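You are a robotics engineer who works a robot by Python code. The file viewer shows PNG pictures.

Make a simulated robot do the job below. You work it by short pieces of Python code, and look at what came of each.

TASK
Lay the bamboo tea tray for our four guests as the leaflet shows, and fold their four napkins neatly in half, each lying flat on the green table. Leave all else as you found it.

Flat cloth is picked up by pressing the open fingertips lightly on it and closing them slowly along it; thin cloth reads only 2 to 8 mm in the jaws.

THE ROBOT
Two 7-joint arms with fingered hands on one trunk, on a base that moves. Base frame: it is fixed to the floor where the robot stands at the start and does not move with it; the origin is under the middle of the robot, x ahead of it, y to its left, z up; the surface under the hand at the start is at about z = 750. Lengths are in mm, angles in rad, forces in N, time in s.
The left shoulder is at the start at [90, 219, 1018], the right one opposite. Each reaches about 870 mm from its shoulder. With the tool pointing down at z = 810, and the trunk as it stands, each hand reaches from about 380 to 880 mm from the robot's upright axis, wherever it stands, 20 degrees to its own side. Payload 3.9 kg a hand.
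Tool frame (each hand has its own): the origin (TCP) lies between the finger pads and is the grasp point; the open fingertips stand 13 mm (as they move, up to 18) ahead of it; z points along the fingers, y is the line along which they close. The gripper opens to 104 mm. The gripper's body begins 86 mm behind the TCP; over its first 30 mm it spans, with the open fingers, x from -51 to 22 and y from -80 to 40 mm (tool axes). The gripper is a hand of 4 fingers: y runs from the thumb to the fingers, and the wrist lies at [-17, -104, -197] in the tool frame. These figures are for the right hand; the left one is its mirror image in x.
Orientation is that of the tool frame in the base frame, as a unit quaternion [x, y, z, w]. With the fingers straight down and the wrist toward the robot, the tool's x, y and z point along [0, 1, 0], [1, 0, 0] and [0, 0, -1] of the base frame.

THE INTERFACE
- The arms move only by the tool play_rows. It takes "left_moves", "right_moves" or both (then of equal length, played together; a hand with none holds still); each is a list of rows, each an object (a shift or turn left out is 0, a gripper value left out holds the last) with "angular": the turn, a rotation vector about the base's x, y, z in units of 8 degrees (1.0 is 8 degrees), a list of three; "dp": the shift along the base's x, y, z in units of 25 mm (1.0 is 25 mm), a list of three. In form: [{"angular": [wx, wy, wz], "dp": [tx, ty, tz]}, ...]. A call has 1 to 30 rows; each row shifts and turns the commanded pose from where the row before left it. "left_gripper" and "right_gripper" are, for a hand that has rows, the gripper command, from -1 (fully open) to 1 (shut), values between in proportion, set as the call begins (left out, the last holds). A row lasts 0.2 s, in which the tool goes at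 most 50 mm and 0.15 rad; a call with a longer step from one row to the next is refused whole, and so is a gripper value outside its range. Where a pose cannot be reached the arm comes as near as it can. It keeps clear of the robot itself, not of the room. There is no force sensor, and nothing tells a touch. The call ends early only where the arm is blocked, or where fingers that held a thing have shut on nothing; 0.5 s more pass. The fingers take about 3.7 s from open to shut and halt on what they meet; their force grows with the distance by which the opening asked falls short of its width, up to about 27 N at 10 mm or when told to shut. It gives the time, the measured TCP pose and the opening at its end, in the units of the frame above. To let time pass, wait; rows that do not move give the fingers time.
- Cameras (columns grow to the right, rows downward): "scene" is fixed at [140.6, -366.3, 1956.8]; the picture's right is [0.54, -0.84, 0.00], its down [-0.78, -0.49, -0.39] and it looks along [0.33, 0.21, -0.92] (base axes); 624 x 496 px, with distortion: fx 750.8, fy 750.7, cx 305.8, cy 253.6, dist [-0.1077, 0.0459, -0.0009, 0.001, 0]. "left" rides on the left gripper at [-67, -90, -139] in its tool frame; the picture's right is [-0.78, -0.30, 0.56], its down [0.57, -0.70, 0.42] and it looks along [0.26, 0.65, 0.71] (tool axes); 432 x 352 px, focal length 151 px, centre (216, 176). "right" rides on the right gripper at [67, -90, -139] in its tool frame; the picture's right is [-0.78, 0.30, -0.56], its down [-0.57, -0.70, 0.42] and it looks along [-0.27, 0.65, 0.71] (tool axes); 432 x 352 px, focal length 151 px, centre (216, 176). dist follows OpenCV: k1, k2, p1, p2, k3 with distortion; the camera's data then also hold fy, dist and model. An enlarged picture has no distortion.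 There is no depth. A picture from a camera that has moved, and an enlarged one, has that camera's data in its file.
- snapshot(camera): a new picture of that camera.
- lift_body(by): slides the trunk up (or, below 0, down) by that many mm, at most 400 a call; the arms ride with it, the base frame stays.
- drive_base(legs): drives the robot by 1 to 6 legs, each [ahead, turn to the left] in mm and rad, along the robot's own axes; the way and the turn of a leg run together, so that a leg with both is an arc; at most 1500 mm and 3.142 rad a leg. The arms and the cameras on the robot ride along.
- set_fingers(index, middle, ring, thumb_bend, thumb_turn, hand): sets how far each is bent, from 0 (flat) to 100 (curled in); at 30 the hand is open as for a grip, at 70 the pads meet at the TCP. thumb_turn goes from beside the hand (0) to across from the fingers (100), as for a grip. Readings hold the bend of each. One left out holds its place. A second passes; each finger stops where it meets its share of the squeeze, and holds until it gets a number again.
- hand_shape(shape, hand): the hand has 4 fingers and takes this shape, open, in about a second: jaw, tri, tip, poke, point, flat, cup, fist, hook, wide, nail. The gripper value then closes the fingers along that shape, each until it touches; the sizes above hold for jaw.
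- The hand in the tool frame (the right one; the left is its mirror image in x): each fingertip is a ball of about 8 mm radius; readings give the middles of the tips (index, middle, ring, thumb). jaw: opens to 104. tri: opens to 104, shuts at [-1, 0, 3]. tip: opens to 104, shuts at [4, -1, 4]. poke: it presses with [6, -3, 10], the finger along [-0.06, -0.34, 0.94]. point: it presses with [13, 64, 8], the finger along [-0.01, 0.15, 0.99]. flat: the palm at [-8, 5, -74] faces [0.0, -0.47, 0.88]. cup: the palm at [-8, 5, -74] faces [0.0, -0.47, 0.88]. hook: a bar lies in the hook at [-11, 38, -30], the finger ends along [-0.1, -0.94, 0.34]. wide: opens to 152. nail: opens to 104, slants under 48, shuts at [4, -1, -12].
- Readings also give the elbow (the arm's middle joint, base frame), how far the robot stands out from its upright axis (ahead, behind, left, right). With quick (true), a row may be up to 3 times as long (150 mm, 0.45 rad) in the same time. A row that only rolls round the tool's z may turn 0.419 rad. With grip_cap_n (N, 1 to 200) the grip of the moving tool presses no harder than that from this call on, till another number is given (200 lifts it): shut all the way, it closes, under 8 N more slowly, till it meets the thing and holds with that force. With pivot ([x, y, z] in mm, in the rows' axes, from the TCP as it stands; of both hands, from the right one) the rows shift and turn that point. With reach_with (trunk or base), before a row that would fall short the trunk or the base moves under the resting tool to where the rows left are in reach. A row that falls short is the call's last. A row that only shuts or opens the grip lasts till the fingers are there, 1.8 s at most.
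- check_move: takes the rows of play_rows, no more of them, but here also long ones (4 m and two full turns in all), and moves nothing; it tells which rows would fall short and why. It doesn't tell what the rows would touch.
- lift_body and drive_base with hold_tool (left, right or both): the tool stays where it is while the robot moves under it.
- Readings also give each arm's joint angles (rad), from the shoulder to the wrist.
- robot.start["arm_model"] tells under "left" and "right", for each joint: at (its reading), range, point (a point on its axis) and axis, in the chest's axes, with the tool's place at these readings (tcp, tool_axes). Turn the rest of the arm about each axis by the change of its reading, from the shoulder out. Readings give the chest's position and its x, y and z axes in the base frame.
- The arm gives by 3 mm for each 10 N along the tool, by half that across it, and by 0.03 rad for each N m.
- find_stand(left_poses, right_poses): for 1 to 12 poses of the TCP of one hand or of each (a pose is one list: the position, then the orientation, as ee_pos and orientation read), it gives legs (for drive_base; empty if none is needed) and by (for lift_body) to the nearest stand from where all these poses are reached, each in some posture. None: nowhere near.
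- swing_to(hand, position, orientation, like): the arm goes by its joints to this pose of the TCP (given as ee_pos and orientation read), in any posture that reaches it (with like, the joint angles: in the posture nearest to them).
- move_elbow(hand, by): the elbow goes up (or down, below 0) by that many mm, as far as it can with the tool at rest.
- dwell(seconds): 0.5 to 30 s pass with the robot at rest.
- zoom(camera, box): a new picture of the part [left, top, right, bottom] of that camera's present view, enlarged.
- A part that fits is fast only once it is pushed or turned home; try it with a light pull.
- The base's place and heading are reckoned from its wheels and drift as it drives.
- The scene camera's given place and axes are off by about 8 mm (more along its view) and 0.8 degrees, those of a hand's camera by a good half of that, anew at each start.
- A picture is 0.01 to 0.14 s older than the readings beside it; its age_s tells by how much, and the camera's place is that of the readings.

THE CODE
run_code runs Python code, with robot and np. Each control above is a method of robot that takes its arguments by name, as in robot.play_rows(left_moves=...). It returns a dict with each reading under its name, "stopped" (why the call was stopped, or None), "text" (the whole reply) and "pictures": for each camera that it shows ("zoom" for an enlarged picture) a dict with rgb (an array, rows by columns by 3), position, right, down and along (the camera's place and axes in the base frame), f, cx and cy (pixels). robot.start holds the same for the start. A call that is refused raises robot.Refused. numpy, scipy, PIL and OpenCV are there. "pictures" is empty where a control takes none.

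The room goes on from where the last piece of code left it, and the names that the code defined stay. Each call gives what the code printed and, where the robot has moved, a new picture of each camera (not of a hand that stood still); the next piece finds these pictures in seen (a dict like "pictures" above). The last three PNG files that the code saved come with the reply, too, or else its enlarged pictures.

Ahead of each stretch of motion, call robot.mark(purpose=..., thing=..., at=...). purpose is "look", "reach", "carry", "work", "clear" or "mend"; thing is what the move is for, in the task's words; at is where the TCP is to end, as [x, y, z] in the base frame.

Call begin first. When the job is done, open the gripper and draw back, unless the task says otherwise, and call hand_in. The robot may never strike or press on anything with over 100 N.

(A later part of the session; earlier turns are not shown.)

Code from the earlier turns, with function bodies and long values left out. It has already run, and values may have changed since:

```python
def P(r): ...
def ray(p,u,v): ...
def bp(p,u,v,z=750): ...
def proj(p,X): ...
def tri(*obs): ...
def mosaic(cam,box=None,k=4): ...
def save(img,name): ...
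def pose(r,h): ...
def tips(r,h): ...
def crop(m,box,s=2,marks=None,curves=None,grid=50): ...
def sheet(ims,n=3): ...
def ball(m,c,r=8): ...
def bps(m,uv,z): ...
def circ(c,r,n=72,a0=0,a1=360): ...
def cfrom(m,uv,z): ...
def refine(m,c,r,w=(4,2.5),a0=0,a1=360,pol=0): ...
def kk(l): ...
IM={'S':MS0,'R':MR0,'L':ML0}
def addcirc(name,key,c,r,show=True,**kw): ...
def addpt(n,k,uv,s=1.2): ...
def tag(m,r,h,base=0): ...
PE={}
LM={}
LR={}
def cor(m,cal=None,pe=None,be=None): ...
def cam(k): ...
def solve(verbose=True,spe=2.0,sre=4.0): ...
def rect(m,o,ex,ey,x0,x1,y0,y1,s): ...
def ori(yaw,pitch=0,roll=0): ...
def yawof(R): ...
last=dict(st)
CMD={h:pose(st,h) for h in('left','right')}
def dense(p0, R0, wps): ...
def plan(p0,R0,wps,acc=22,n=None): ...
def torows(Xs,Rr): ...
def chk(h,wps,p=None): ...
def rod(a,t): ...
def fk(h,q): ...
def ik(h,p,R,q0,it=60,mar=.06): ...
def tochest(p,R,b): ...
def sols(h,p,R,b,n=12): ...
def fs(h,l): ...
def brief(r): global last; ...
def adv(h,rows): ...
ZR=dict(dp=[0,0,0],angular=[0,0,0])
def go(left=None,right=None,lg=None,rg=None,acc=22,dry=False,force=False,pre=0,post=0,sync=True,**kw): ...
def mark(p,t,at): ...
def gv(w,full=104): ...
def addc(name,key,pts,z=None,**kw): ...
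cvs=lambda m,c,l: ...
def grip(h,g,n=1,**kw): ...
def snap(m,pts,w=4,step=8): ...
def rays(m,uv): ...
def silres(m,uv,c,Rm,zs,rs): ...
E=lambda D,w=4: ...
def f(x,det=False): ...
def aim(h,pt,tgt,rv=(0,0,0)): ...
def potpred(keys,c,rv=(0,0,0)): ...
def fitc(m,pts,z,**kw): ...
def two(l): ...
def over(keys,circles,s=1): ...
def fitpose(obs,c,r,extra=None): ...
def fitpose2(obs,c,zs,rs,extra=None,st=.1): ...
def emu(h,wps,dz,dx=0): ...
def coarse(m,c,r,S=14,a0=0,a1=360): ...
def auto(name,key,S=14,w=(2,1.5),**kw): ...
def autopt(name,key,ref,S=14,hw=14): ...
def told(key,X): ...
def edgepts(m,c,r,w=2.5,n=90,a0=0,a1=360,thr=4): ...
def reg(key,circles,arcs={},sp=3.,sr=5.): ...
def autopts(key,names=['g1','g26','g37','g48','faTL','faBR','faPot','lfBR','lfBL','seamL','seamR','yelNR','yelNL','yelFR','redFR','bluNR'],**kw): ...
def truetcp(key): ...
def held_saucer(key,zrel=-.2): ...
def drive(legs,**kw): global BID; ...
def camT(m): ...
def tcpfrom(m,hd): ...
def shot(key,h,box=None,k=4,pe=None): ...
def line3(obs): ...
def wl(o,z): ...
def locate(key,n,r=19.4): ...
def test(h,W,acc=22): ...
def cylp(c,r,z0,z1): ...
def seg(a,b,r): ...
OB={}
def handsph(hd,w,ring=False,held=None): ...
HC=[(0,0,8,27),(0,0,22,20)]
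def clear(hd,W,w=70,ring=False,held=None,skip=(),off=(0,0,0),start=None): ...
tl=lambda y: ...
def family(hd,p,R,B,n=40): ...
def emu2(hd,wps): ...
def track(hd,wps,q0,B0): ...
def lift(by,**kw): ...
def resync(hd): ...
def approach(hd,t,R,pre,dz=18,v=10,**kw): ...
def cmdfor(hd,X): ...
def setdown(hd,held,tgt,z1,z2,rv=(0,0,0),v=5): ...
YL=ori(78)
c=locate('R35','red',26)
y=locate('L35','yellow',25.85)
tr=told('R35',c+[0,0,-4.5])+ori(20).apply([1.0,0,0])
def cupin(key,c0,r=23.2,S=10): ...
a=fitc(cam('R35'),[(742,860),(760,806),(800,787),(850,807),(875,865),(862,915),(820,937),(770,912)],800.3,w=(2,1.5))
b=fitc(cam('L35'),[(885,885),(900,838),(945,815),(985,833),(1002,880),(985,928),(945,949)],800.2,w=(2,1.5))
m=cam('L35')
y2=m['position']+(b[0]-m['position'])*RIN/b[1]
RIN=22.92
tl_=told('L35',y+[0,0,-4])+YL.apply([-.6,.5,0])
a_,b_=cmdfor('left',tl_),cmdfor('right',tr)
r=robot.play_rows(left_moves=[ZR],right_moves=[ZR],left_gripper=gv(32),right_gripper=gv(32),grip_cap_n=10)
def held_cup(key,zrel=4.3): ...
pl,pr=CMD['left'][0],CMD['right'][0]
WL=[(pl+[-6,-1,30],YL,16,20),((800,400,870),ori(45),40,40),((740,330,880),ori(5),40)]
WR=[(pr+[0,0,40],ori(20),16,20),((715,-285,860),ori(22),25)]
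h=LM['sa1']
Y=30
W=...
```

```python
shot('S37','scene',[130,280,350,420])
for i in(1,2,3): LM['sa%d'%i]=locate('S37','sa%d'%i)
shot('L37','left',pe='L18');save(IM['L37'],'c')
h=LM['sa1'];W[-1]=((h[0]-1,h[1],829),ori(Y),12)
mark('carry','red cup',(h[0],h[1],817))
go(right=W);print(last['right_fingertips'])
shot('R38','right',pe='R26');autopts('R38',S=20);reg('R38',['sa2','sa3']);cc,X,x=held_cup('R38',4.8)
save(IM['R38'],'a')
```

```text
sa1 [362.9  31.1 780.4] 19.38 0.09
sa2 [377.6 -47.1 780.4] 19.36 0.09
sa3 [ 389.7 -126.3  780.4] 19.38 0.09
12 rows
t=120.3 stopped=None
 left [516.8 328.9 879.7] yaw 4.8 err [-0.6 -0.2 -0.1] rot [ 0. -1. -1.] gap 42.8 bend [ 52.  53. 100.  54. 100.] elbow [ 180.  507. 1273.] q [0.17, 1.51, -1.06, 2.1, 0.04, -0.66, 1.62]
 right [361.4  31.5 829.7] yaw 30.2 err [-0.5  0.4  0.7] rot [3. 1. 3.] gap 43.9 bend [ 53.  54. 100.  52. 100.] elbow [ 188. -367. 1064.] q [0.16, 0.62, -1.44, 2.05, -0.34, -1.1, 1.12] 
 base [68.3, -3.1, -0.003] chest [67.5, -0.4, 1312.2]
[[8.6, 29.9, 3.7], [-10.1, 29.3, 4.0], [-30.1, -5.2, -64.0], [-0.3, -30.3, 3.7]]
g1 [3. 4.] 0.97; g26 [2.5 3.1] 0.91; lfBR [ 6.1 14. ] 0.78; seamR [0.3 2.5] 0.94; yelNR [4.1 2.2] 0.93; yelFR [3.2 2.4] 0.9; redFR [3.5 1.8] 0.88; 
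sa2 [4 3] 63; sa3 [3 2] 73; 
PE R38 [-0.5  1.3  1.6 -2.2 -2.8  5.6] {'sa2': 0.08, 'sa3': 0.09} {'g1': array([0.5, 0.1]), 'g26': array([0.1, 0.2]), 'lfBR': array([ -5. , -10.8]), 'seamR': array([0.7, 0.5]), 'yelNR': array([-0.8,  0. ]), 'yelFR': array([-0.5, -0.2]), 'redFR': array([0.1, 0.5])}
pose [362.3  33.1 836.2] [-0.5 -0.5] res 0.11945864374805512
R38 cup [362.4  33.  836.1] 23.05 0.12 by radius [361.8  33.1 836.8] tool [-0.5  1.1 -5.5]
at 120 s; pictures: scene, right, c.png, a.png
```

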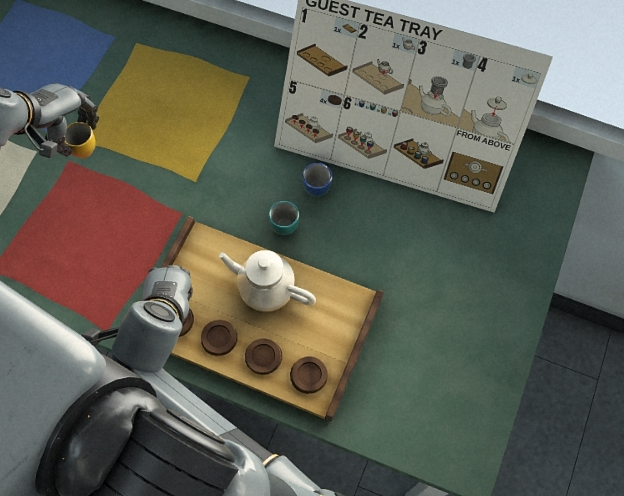

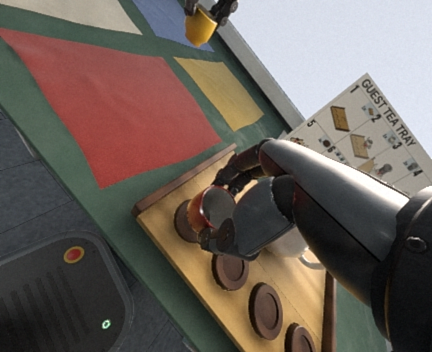

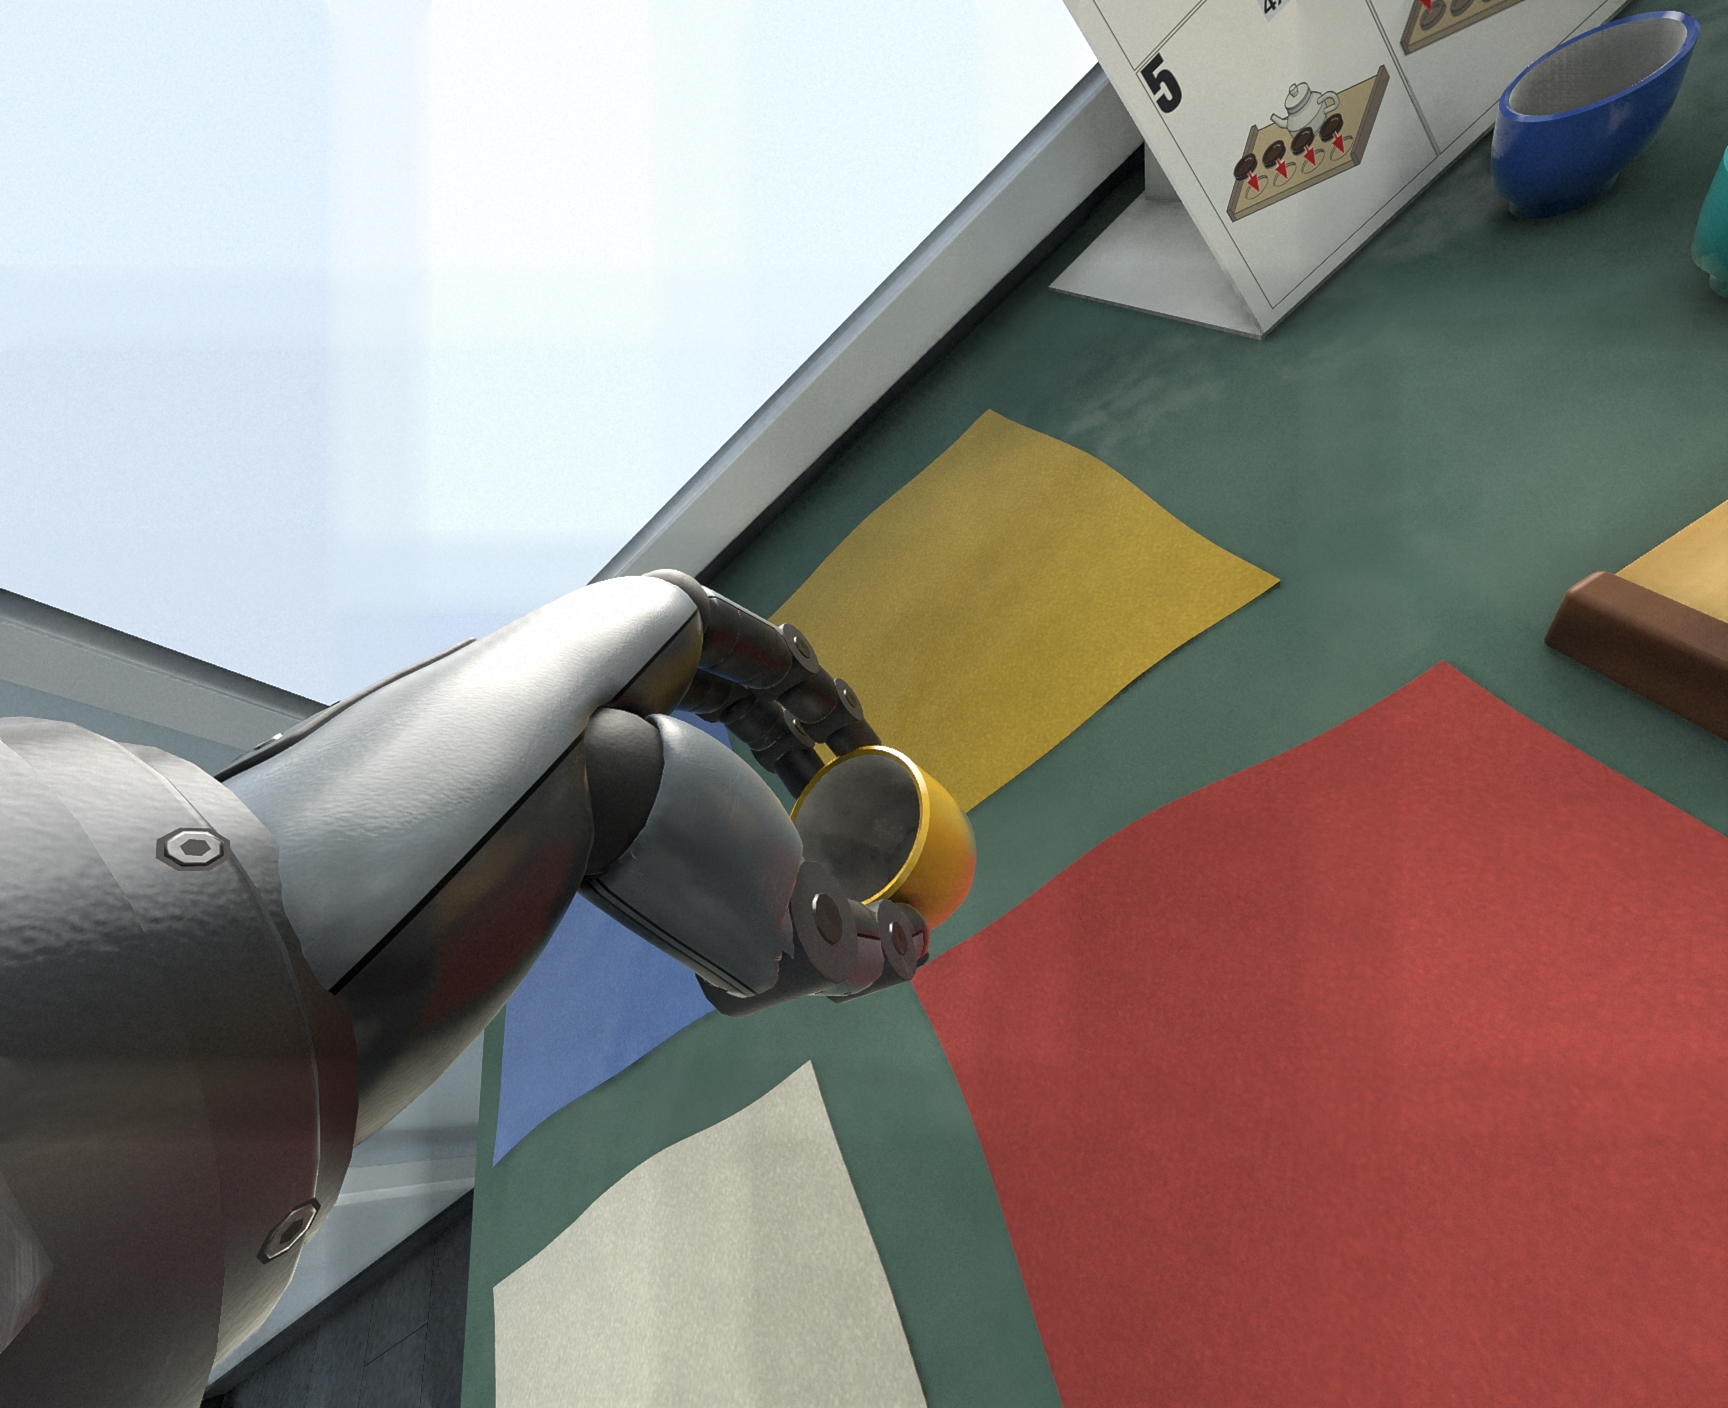

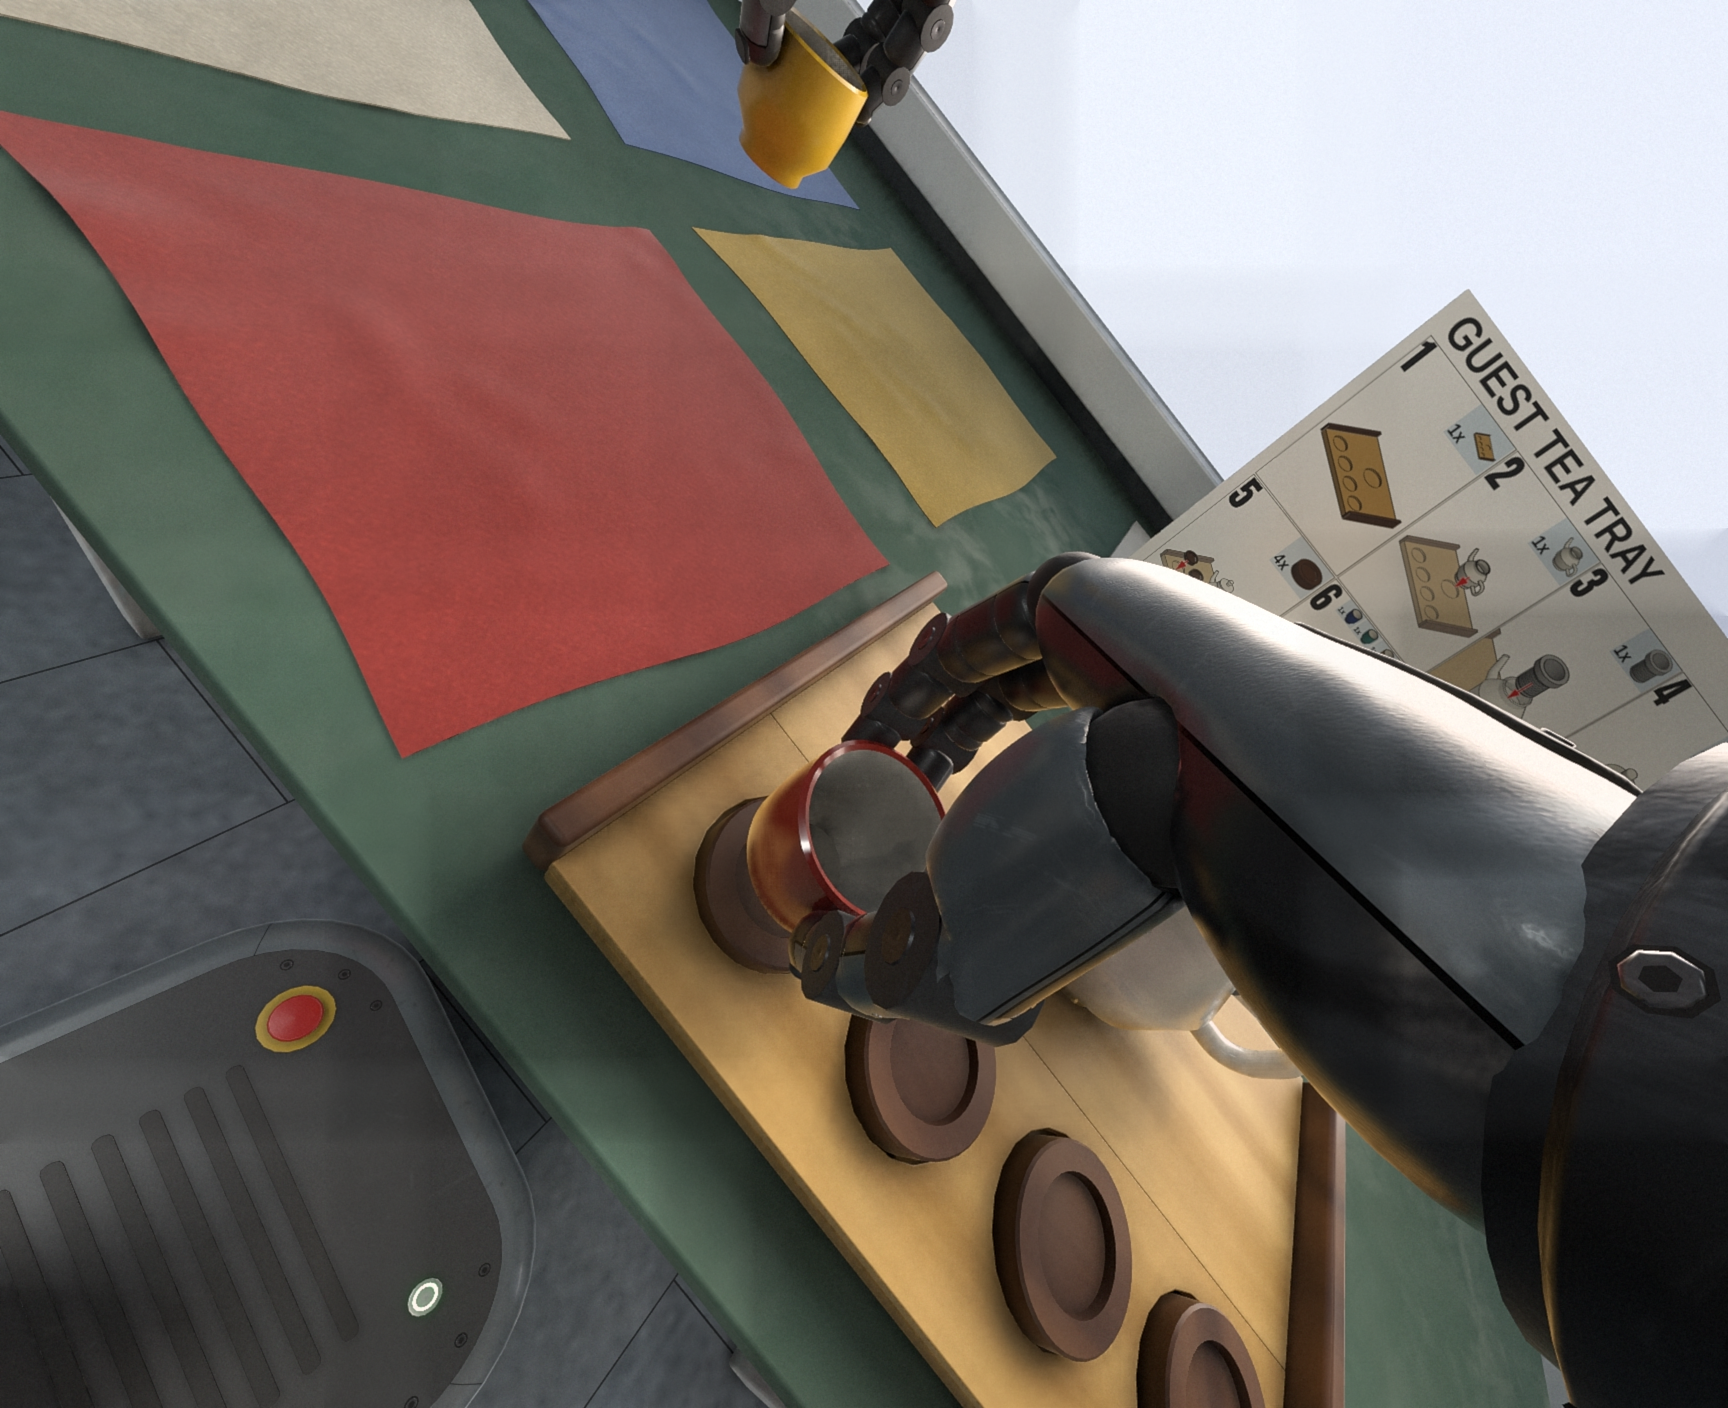

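```python
h=np.array([363.1,31.0,780.4])
setdown('right',(362.3,33.1,836.3),h,829.5,822.3,v=6)
shot('R39','right',[150,150,280,270],pe='R38');cc,X,x=held_cup('R39',5)
save(over(['R39'],[(h+[0,0,42.3],RIN),(h,28.4)],1.8),'a')
```

```text
2 rows
t=121.1 stopped=None
 left [516.7 329.  879.8] yaw 4.8 err [-0.7 -0.1 -0. ] rot [ 0. -1. -1.] gap 42.7 bend [ 53.  53. 100.  54. 100.] elbow [ 180.  507. 1273.] q [0.17, 1.51, -1.06, 2.1, 0.04, -0.66, 1.62]
 right [361.9  29.4 822.5] yaw 30.2 err [-0.3  0.  -0.4] rot [3. 1. 3.] gap 43.9 bend [ 53.  54. 100.  52. 100.] elbow [ 186. -368. 1064.] q [0.15, 0.62, -1.43, 2.03, -0.35, -1.08, 1.13] 
 base [68.3, -3.1, -0.003] chest [67.3, -0.5, 1312.2]
off at the rim [-0.3  0.  -0.4]
3 rows
t=122.0 stopped=None
 left [516.7 328.9 879.8] yaw 4.8 err [-0.7 -0.2 -0. ] rot [ 0. -1. -1.] gap 42.6 bend [ 53.  53. 100.  54. 100.] elbow [ 180.  507. 1273.] q [0.17, 1.51, -1.06, 2.1, 0.04, -0.66, 1.62]
 right [362.2  29.6 817.1] yaw 30.2 err [-0.2  0.2  1. ] rot [4. 2. 3.] gap 43.9 bend [ 53.  54. 100.  52. 100.] elbow [ 185. -367. 1064.] q [0.15, 0.62, -1.43, 2.0, -0.36, -1.06, 1.13] 
 base [68.3, -3.1, -0.003] chest [67.3, -0.5, 1312.2]
off seated [0.  0.2 1.4] [[8.6, 29.9, 3.7], [-10.1, 29.3, 4.0], [-30.3, -4.0, -64.3], [-1.4, -30.8, 2.9]]
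pose [363.2  30.5 824.3] [0.2 0.2] res 0.0632727302054404
R39 cup [363.7  30.4 823.6] 23.01 0.07 by radius [363.3  30.4 824.1] tool [-1.3  1.2 -5.5]
at 122 s; pictures: scene, right, a.png
```

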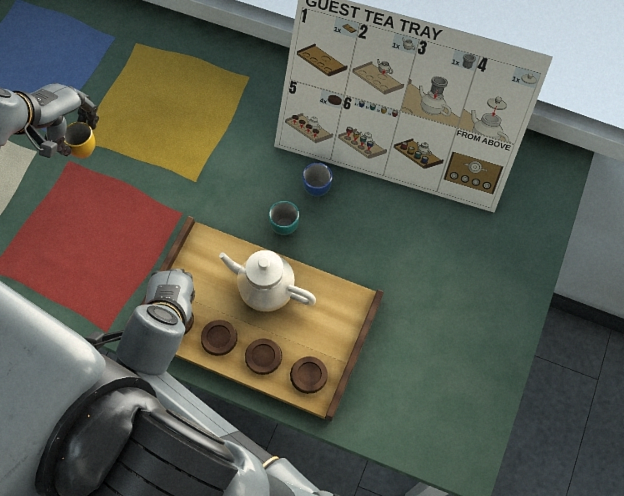

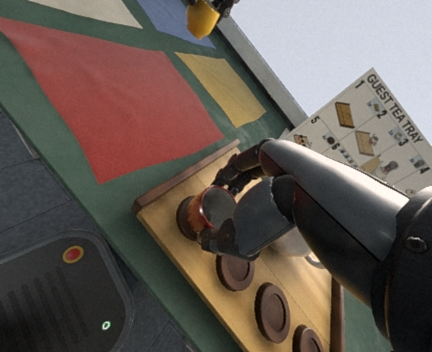

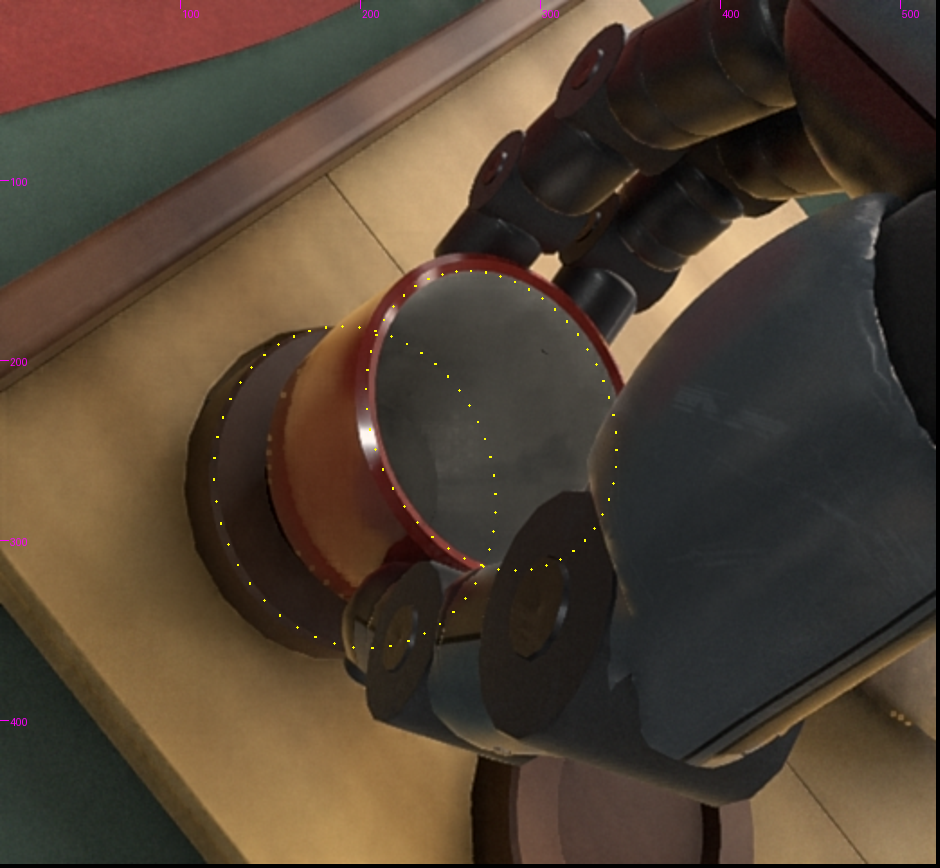

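```python
mark('clear','red cup',(362,30,880))
r=grip('right',gv(62))
OB['red']=cylp(h,26,782,824)
c=LM['teal'];p=CMD['right'][0]
WR=[(p+[0,0,62],ori(30),22,25),((500,25,905),ori(25),45,60),((c[0],c[1]-1,880),ori(20),45,30),((c[0],c[1]-1,828),ori(20),22)]
print(test('right',WR),clear('right',WR+[((c[0],c[1],796),ori(20))],62,skip=('red','teal')))
mark('reach','teal cup',(c[0],c[1],796))
go(right=WR)
h=np.array([377.8,-47.4,780.4]);YLp=-35
WL=[((400,110,890),ori(-20),42,70),((h[0]-4,h[1]+5,885),ori(YLp),40,25),((h[0]-1,h[1]-2,828),ori(YLp),18)]
print(test('left',WL),clear('left',WL+[((h[0],h[1],816),ori(YLp))],45,held=HC+[(0,0,33,12)],skip=('sa2',)),clear('left',[((h[0],h[1],816),ori(YLp))],60,skip=('sa2',),start=(np.array([h[0],h[1],860]),ori(YLp))))
```

```text
t=123.3 stopped=None
 left [516.8 328.9 879.8] yaw 4.8 err [-0.6 -0.2 -0. ] rot [ 0. -1. -1.] gap 42.6 bend [ 53.  53. 100.  54. 100.] elbow [ 180.  507. 1273.] q [0.17, 1.51, -1.06, 2.1, 0.04, -0.66, 1.62]
 right [363.   29.  816.1] yaw 30.2 err [ 0.6 -0.4 -0. ] rot [3. 1. 3.] gap 60.5 bend [ 46.  46.  96.  47. 100.] elbow [ 185. -367. 1064.] q [0.15, 0.62, -1.43, 2.0, -0.35, -1.06, 1.13] 
 base [68.3, -3.1, -0.003] chest [67.4, -0.5, 1312.2]
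right tips [[9.2, 38.3, 4.0], [-11.0, 38.7, 3.9], [-29.9, -7.0, -55.9], [-0.2, -40.1, 2.9]]
13 every row is in reach {'pot': (25, 12, [613.0, -23.0, 799.0]), 'blue': (15, 6, [613.0, -23.0, 796.0]), 'rails': (27, 0, [362.0, 29.0, 816.0]), 'sa1': (24, 0, [362.0, 29.0, 816.0])}
13 rows
t=126.3 stopped=None
 left [516.8 328.9 879.8] yaw 4.8 err [-0.6 -0.2 -0. ] rot [ 0. -1. -1.] gap 43.5 bend [ 53.  53. 100.  54. 100.] elbow [ 180.  507. 1273.] q [0.17, 1.51, -1.06, 2.09, 0.04, -0.66, 1.62]
 right [612.6 -24.5 827.5] yaw 20.0 err [-0.1 -0.9 -0.5] rot [-6. -1. -1.] gap 60.7 bend [46. 46. 95. 47. 99.] elbow [ 291. -330. 1087.] q [0.48, 0.51, -1.1, 1.58, 0.15, -0.92, 0.93] 
 base [68.3, -3.1, -0.003] chest [67.5, -0.5, 1312.7]
15 every row is in reach {'pot': (23, 6, [378.0, -48.0, 817.0]), 'red': (18, 23, [384.0, 18.0, 887.0])} {'pot': (18, 6, [378.0, -47.0, 818.0]), 'red': (21, 12, [378.0, -47.0, 818.0])}
at 126 s; pictures: scene, right
```

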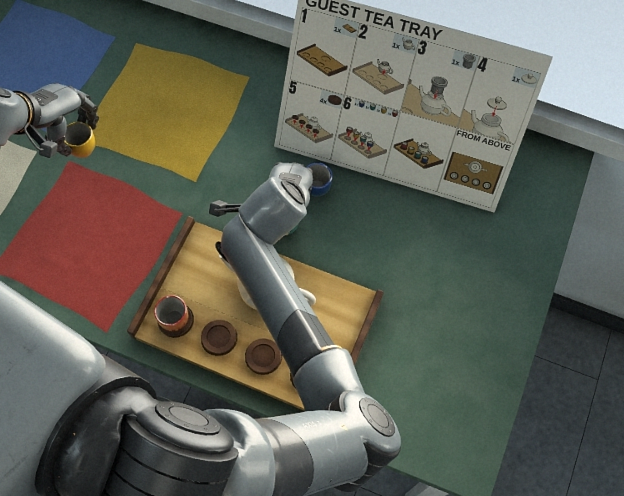

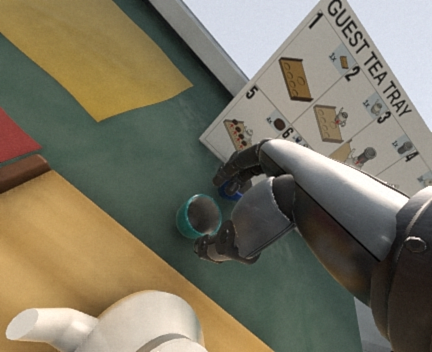

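```python
mark('carry','yellow cup',(h[0],h[1],816))
go(left=WL);print(last['left_fingertips'])
LM['redin']=np.array([363.1,30.6,823.5]);LR['redin']=RIN
shot('L40','left',pe='L13');autopts('L40',S=20,names=['seamL','seamR','lfBR','faPot','g48']);reg('L40',['sa3','sa4']);cc,X,x=held_cup('L40',6.3)
shot('S40','scene',[130,260,350,400]);print(cupin('S40',LM['redin'],RIN))
save(IM['L40'],'a');save(IM['S40'],'b')
```

```text
15 rows
t=129.7 stopped=None
 left [376.1 -49.7 827.7] yaw -35.1 err [-0.7 -0.3 -0.3] rot [-3. -4. -1.] gap 43.5 bend [ 53.  53. 100.  54. 100.] elbow [ 239.  361. 1076.] q [0.33, 0.62, -1.52, 2.01, -0.25, -1.07, 1.17]
 right [612.7 -24.3 827.7] yaw 20.0 err [-0.  -0.7 -0.3] rot [-4. -2. -1.] gap 60.7 bend [46. 46. 95. 47. 99.] elbow [ 291. -330. 1087.] q [0.48, 0.51, -1.1, 1.58, 0.15, -0.92, 0.93] 
 base [68.3, -3.1, -0.003] chest [67.4, -0.5, 1312.2]
[[-9.6, 28.7, 3.4], [11.3, 29.6, 3.8], [29.8, -4.1, -64.1], [-0.1, -29.6, 2.7]]
seamR [ 1.7 -6.4] 0.95; lfBR [ 0.9 -4.5] 0.96; faPot [ 0.5 -4. ] 0.84; g48 [ 1.  -3.8] 0.84; 
sa3 [ 3 -8] 73; sa4 [ 2 -7] 76; 
PE L40 [0.7 3.5 0.9 3.4 2.3 1.6] {'sa3': 0.06, 'sa4': 0.08} {'seamR': array([0.3, 0.2]), 'lfBR': array([-0.3,  0.2]), 'faPot': array([ 0.2, -0. ]), 'g48': array([-0.1,  0. ])}
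pose [377.1 -49.4 836. ] [-0.4  0.6] res 0.15675389748855853
L40 cup [377.9 -49.6 834.9] 22.95 0.16 by radius [377.8 -49.6 835.1] tool [-1.8  2.6 -6.4]
(array([362.9,  26.1, 823.5]), np.float64(22.77604249945979), 0.2427523413215571)
at 130 s; pictures: scene, left, a.png, b.png
```

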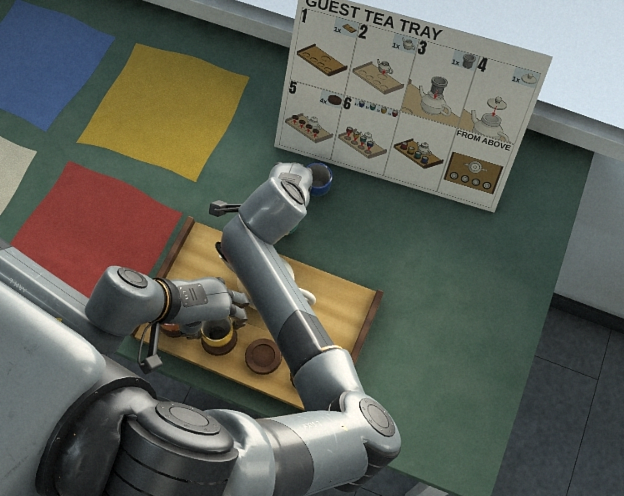

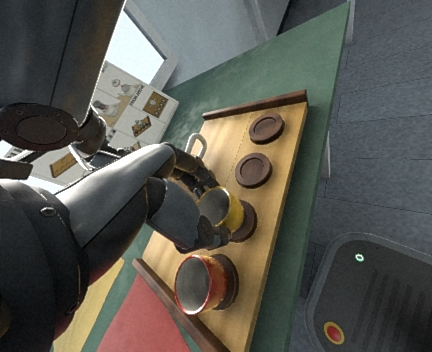

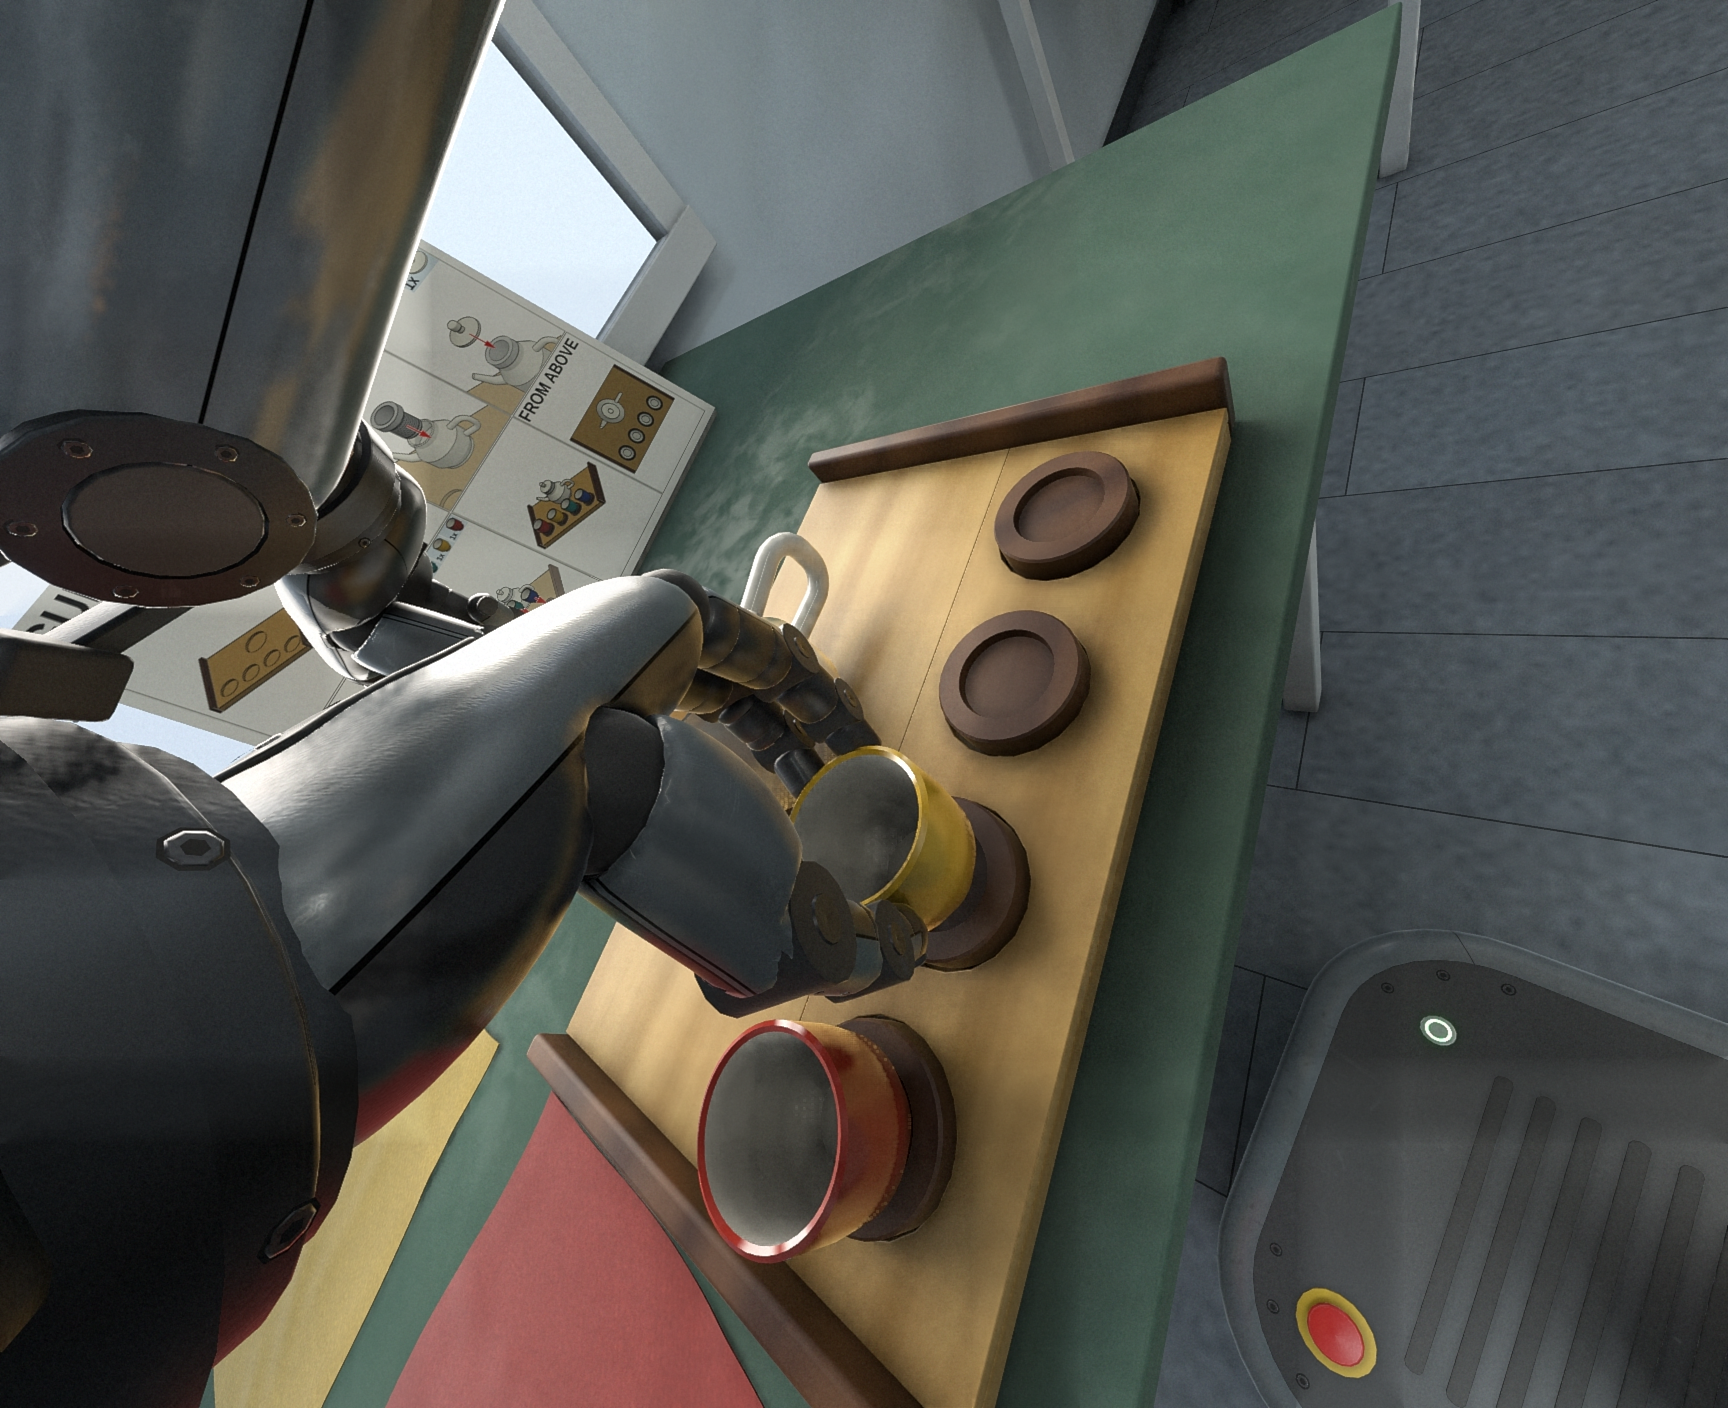

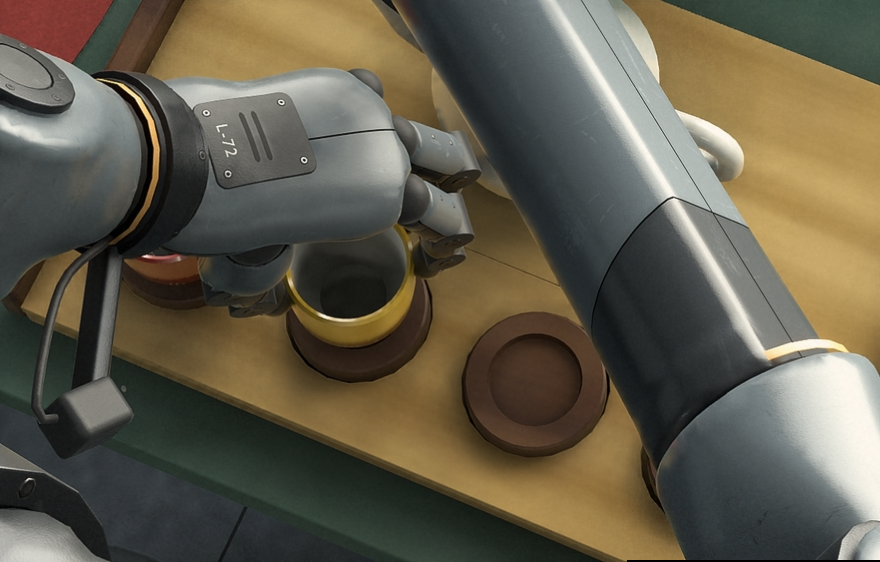

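```python
a=cupin('S40',np.array([377.5,-49.5,835.3]),RIN,4);print(a)
rc=cupin('L40',LM['redin'],RIN,6);m=cam('L40');xr=fitpose2([(m,edgepts(m,rc[0],rc[1],1.5))],rc[0],[0],[RIN]);LM['redin']=xr[:3]
held=np.array([(377.6+a[0][0])/2,(-49.5+a[0][1])/2,835.3]);assert np.linalg.norm(held-[377.6,-49.5,835.3])<1.5
setdown('left',held,h,829.5,823.0,v=6)
shot('L41','left',[152,150,282,270],pe='L40');cc,X,x=held_cup('L41',6.4)
save(over(['L41'],[(h+[0,0,43],RIN),(h,28.4)],1.8),'a')
```

```text
(array([377.5, -49.9, 835.3]), np.float64(23.108120748066536), 0.17511406348873138)
pose [362.4  30.7 824.5] [-0.1 -0. ] res 0.05411751452238418
2 rows
t=130.5 stopped=None
 left [376.2 -47.8 822.3] yaw -35.1 err [-0.2 -0.4  0.4] rot [-5. -3. -1.] gap 43.5 bend [ 53.  53. 100.  54. 100.] elbow [ 237.  363. 1076.] q [0.32, 0.63, -1.52, 2.0, -0.26, -1.05, 1.17]
 right [612.6 -24.5 827.7] yaw 20.0 err [-0.1 -0.9 -0.3] rot [-4. -2. -1.] gap 60.7 bend [46. 46. 95. 47. 99.] elbow [ 291. -330. 1086.] q [0.48, 0.51, -1.1, 1.58, 0.15, -0.92, 0.93] 
 base [68.3, -3.1, -0.003] chest [67.3, -0.7, 1312.2]
off at the rim [-0.2 -0.4  0.4]
3 rows
t=131.4 stopped=None
 left [376.4 -47.8 817.6] yaw -35.1 err [-0.1 -0.7  2.6] rot [-4. -5. -1.] gap 43.1 bend [ 53.  53. 100.  54. 100.] elbow [ 240.  362. 1077.] q [0.33, 0.63, -1.53, 1.98, -0.27, -1.04, 1.19]
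 right [612.3 -24.2 827.8] yaw 20.0 err [-0.4 -0.6 -0.2] rot [-4. -2. -1.] gap 60.7 bend [46. 46. 95. 47. 99.] elbow [ 291. -330. 1086.] q [0.48, 0.51, -1.1, 1.58, 0.15, -0.92, 0.93] 
 base [68.3, -3.1, -0.003] chest [67.0, -0.5, 1311.8]
off seated [ 0.  -0.4  2.2] [[-9.6, 28.7, 3.4], [11.3, 29.6, 3.8], [29.8, -4.1, -64.1], [0.8, -29.9, 2.5]]
pose [379.2 -46.  824.5] [0.2 0.1] res 0.06900266556000428
L41 cup [378.7 -46.  825. ] 22.86 0.08 by radius [379.  -45.9 824.7] tool [ 0.   2.3 -6. ]
at 131 s; pictures: scene, left, a.png
```

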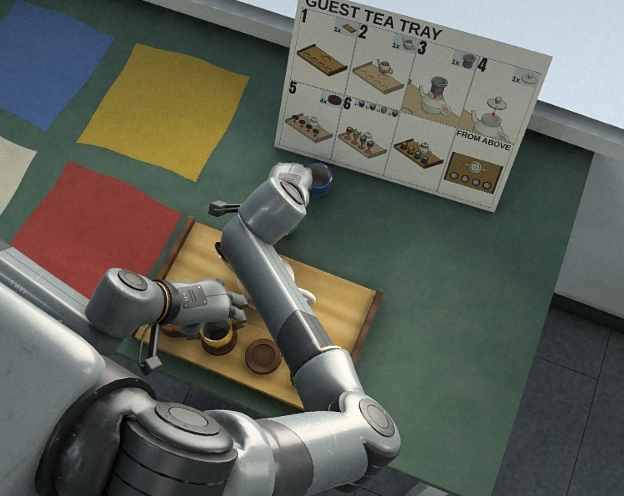

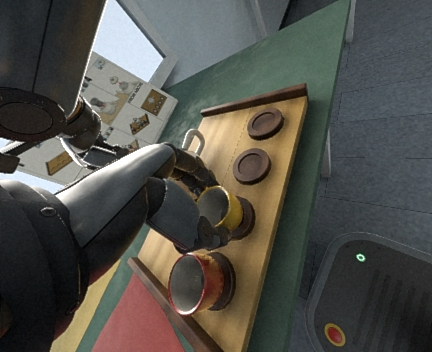

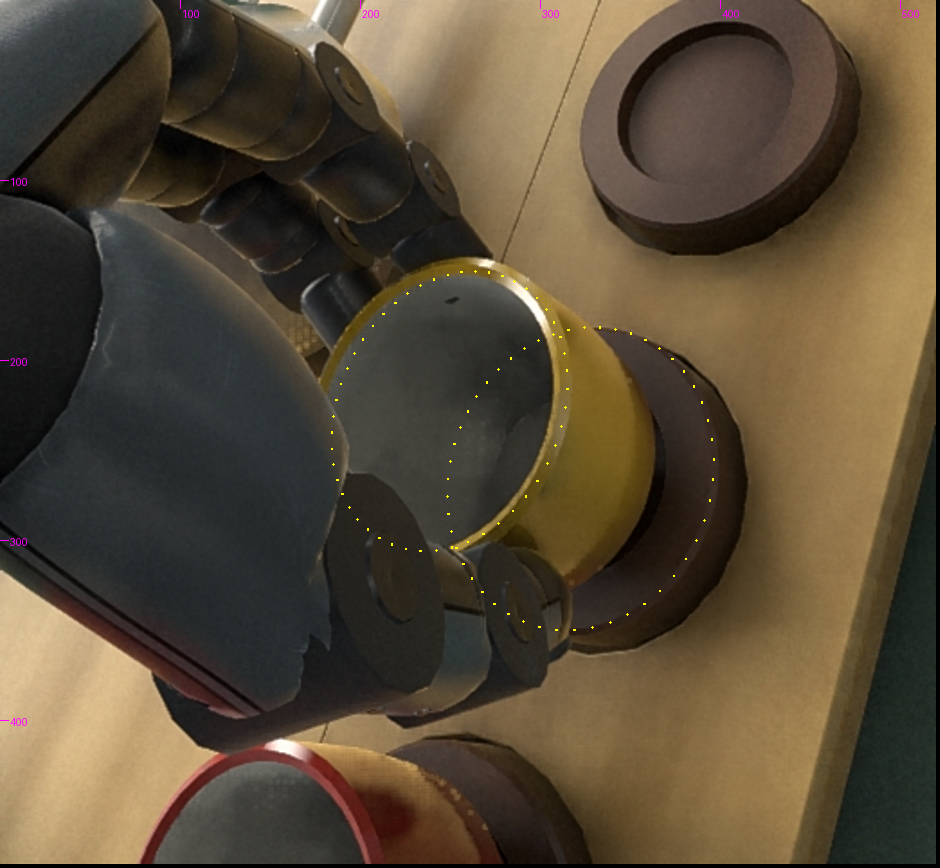

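```python
mark('clear','yellow cup',(430,250,930))
p=CMD['left'][0]
go(left=[(p+[0,0,1.8],ori(YLp),3)],lg=gv(60),post=3)
OB['yellow']=cylp([379,-46],26,782,824.5)
WL=[(p+[0,0,65],ori(YLp),22,30),((400,120,920),ori(-15),45,60),((430,250,930),ori(0),45)]
print(test('left',WL),clear('left',WL,60,skip=('yellow',)))
go(left=WL)
shot('R42','right',pe='R38');autopts('R42',S=20);LM['tealin']=LM['teal'].copy();LR['tealin']=RIN;reg('R42',['tealin']);c=locate('R42','tealin',RIN)
tr=cmdfor('right',told('R42',c+[0,0,-5])+ori(20).apply([.8,-.3,0]))
mark('reach','teal cup',tr)
go(right=[(tr+[0,0,20],ori(20),12,5),(tr,ori(20),12)])
r=grip('right',gv(32),grip_cap_n=10)
shot('R43','right',[150,150,280,270],pe='R42');cc,X,x=held_cup('R43',5)
shot('S43','scene',[130,260,350,400])
save(sheet([over(['R43'],[(c,RIN)],1.2),IM['S43']['rgb']]),'a')
```

```text
4 rows
t=132.6 stopped=None
 left [376.3 -47.1 817.4] yaw -35.1 err [-0.2 -0.   0.6] rot [-4. -5. -1.] gap 59.2 bend [ 47.  47.  96.  47. 100.] elbow [ 240.  362. 1077.] q [0.33, 0.63, -1.53, 1.98, -0.26, -1.04, 1.19]
 right [612.6 -24.5 827.8] yaw 20.0 err [-0.1 -0.9 -0.2] rot [-4. -2. -1.] gap 60.7 bend [46. 46. 95. 47. 99.] elbow [ 291. -330. 1086.] q [0.48, 0.51, -1.1, 1.58, 0.15, -0.92, 0.93] 
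 base [68.3, -3.1, -0.003] chest [67.3, -0.7, 1311.7]
11 every row is in reach {'pot': (18, 6, [376.0, -47.0, 817.0]), 'sa2': (24, 11, [376.0, -47.0, 817.0]), 'sa3': (30, 0, [376.0, -47.0, 817.0]), 'red': (21, 12, [376.0, -47.0, 817.0])}
11 rows
t=135.3 stopped=None
 left [430.1 250.  930.4] yaw 0.2 err [0.1 0.  0.4] rot [-4. -1.  3.] gap 60.5 bend [ 47.  47.  95.  47. 100.] elbow [ 157.  512. 1307.] q [0.01, 1.64, -1.04, 2.48, -0.13, -0.85, 1.71]
 right [612.9 -24.4 827.9] yaw 20.0 err [ 0.2 -0.8 -0.1] rot [-4. -2. -1.] gap 60.7 bend [46. 46. 95. 47. 99.] elbow [ 291. -330. 1086.] q [0.48, 0.51, -1.1, 1.58, 0.15, -0.92, 0.93] 
 base [68.3, -3.1, -0.003] chest [67.5, -0.6, 1311.8]
g1 [ 6.3 -3.7] 0.89; g26 [ 4.6 -1.4] 0.91; lfBL [ 2.3 -1.3] 0.96; yelNR [ 4.4 -1.3] 0.98; yelFR [ 3.5 -0.9] 0.94; redFR [ 4.9 -0.6] 0.96; 
tealin [5 0] 86; 
PE R42 [-1.   2.2  0.2 -1.7 -1.1  5.9] {'tealin': 0.07} {'g1': array([0.2, 0.1]), 'g26': array([0.3, 0.3]), 'lfBL': array([1.3, 0.6]), 'yelNR': array([-0.3,  0.5]), 'yelFR': array([-0.5, -0.1]), 'redFR': array([-0.2, -0. ])}
tealin [612.7 -22.6 800.1] 22.95 0.06
3 rows
t=136.3 stopped=None
 left [429.8 250.  930.1] yaw 0.0 err [-0.2  0.   0.1] rot [-4. -1.  0.] gap 60.5 bend [ 47.  47.  95.  47. 100.] elbow [ 157.  512. 1306.] q [0.01, 1.64, -1.04, 2.48, -0.14, -0.86, 1.71]
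 right [613.  -23.8 794.8] yaw 20.0 err [ 0.  -0.4 -0.2] rot [-4.  1. -1.] gap 60.7 bend [46. 46. 95. 47. 99.] elbow [ 287. -318. 1078.] q [0.47, 0.46, -1.11, 1.47, 0.11, -0.84, 0.94] 
 base [68.3, -3.1, -0.003] chest [67.4, -0.5, 1311.8]
t=137.6 stopped=None
 left [429.8 249.9 930.1] yaw 0.0 err [-0.2 -0.1  0.1] rot [-4. -1.  0.] gap 60.5 bend [ 47.  47.  95.  47. 100.] elbow [ 157.  512. 1306.] q [0.01, 1.64, -1.04, 2.48, -0.14, -0.86, 1.71]
 right [613.3 -24.3 794.8] yaw 20.0 err [ 0.3 -0.9 -0.2] rot [-4. -2. -1.] gap 44.2 bend [ 53.  53.  99.  52. 100.] elbow [ 287. -318. 1078.] q [0.47, 0.46, -1.11, 1.47, 0.11, -0.84, 0.94] 
 base [68.3, -3.1, -0.003] chest [67.4, -0.5, 1311.8]
right tips [[9.9, 30.2, 3.8], [-11.0, 30.1, 4.0], [-29.6, -6.9, -60.3], [-0.4, -30.9, 2.9]]
pose [612.4 -21.9 801.8] [0.5 0.1] res 0.08358954926325932
R43 cup [613.8 -22.4 800. ] 23.23 0.13 by radius [612.5 -22.  801.7] tool [-0.1  0.4 -6.7]
at 138 s; pictures: scene, right, left, a.png
```

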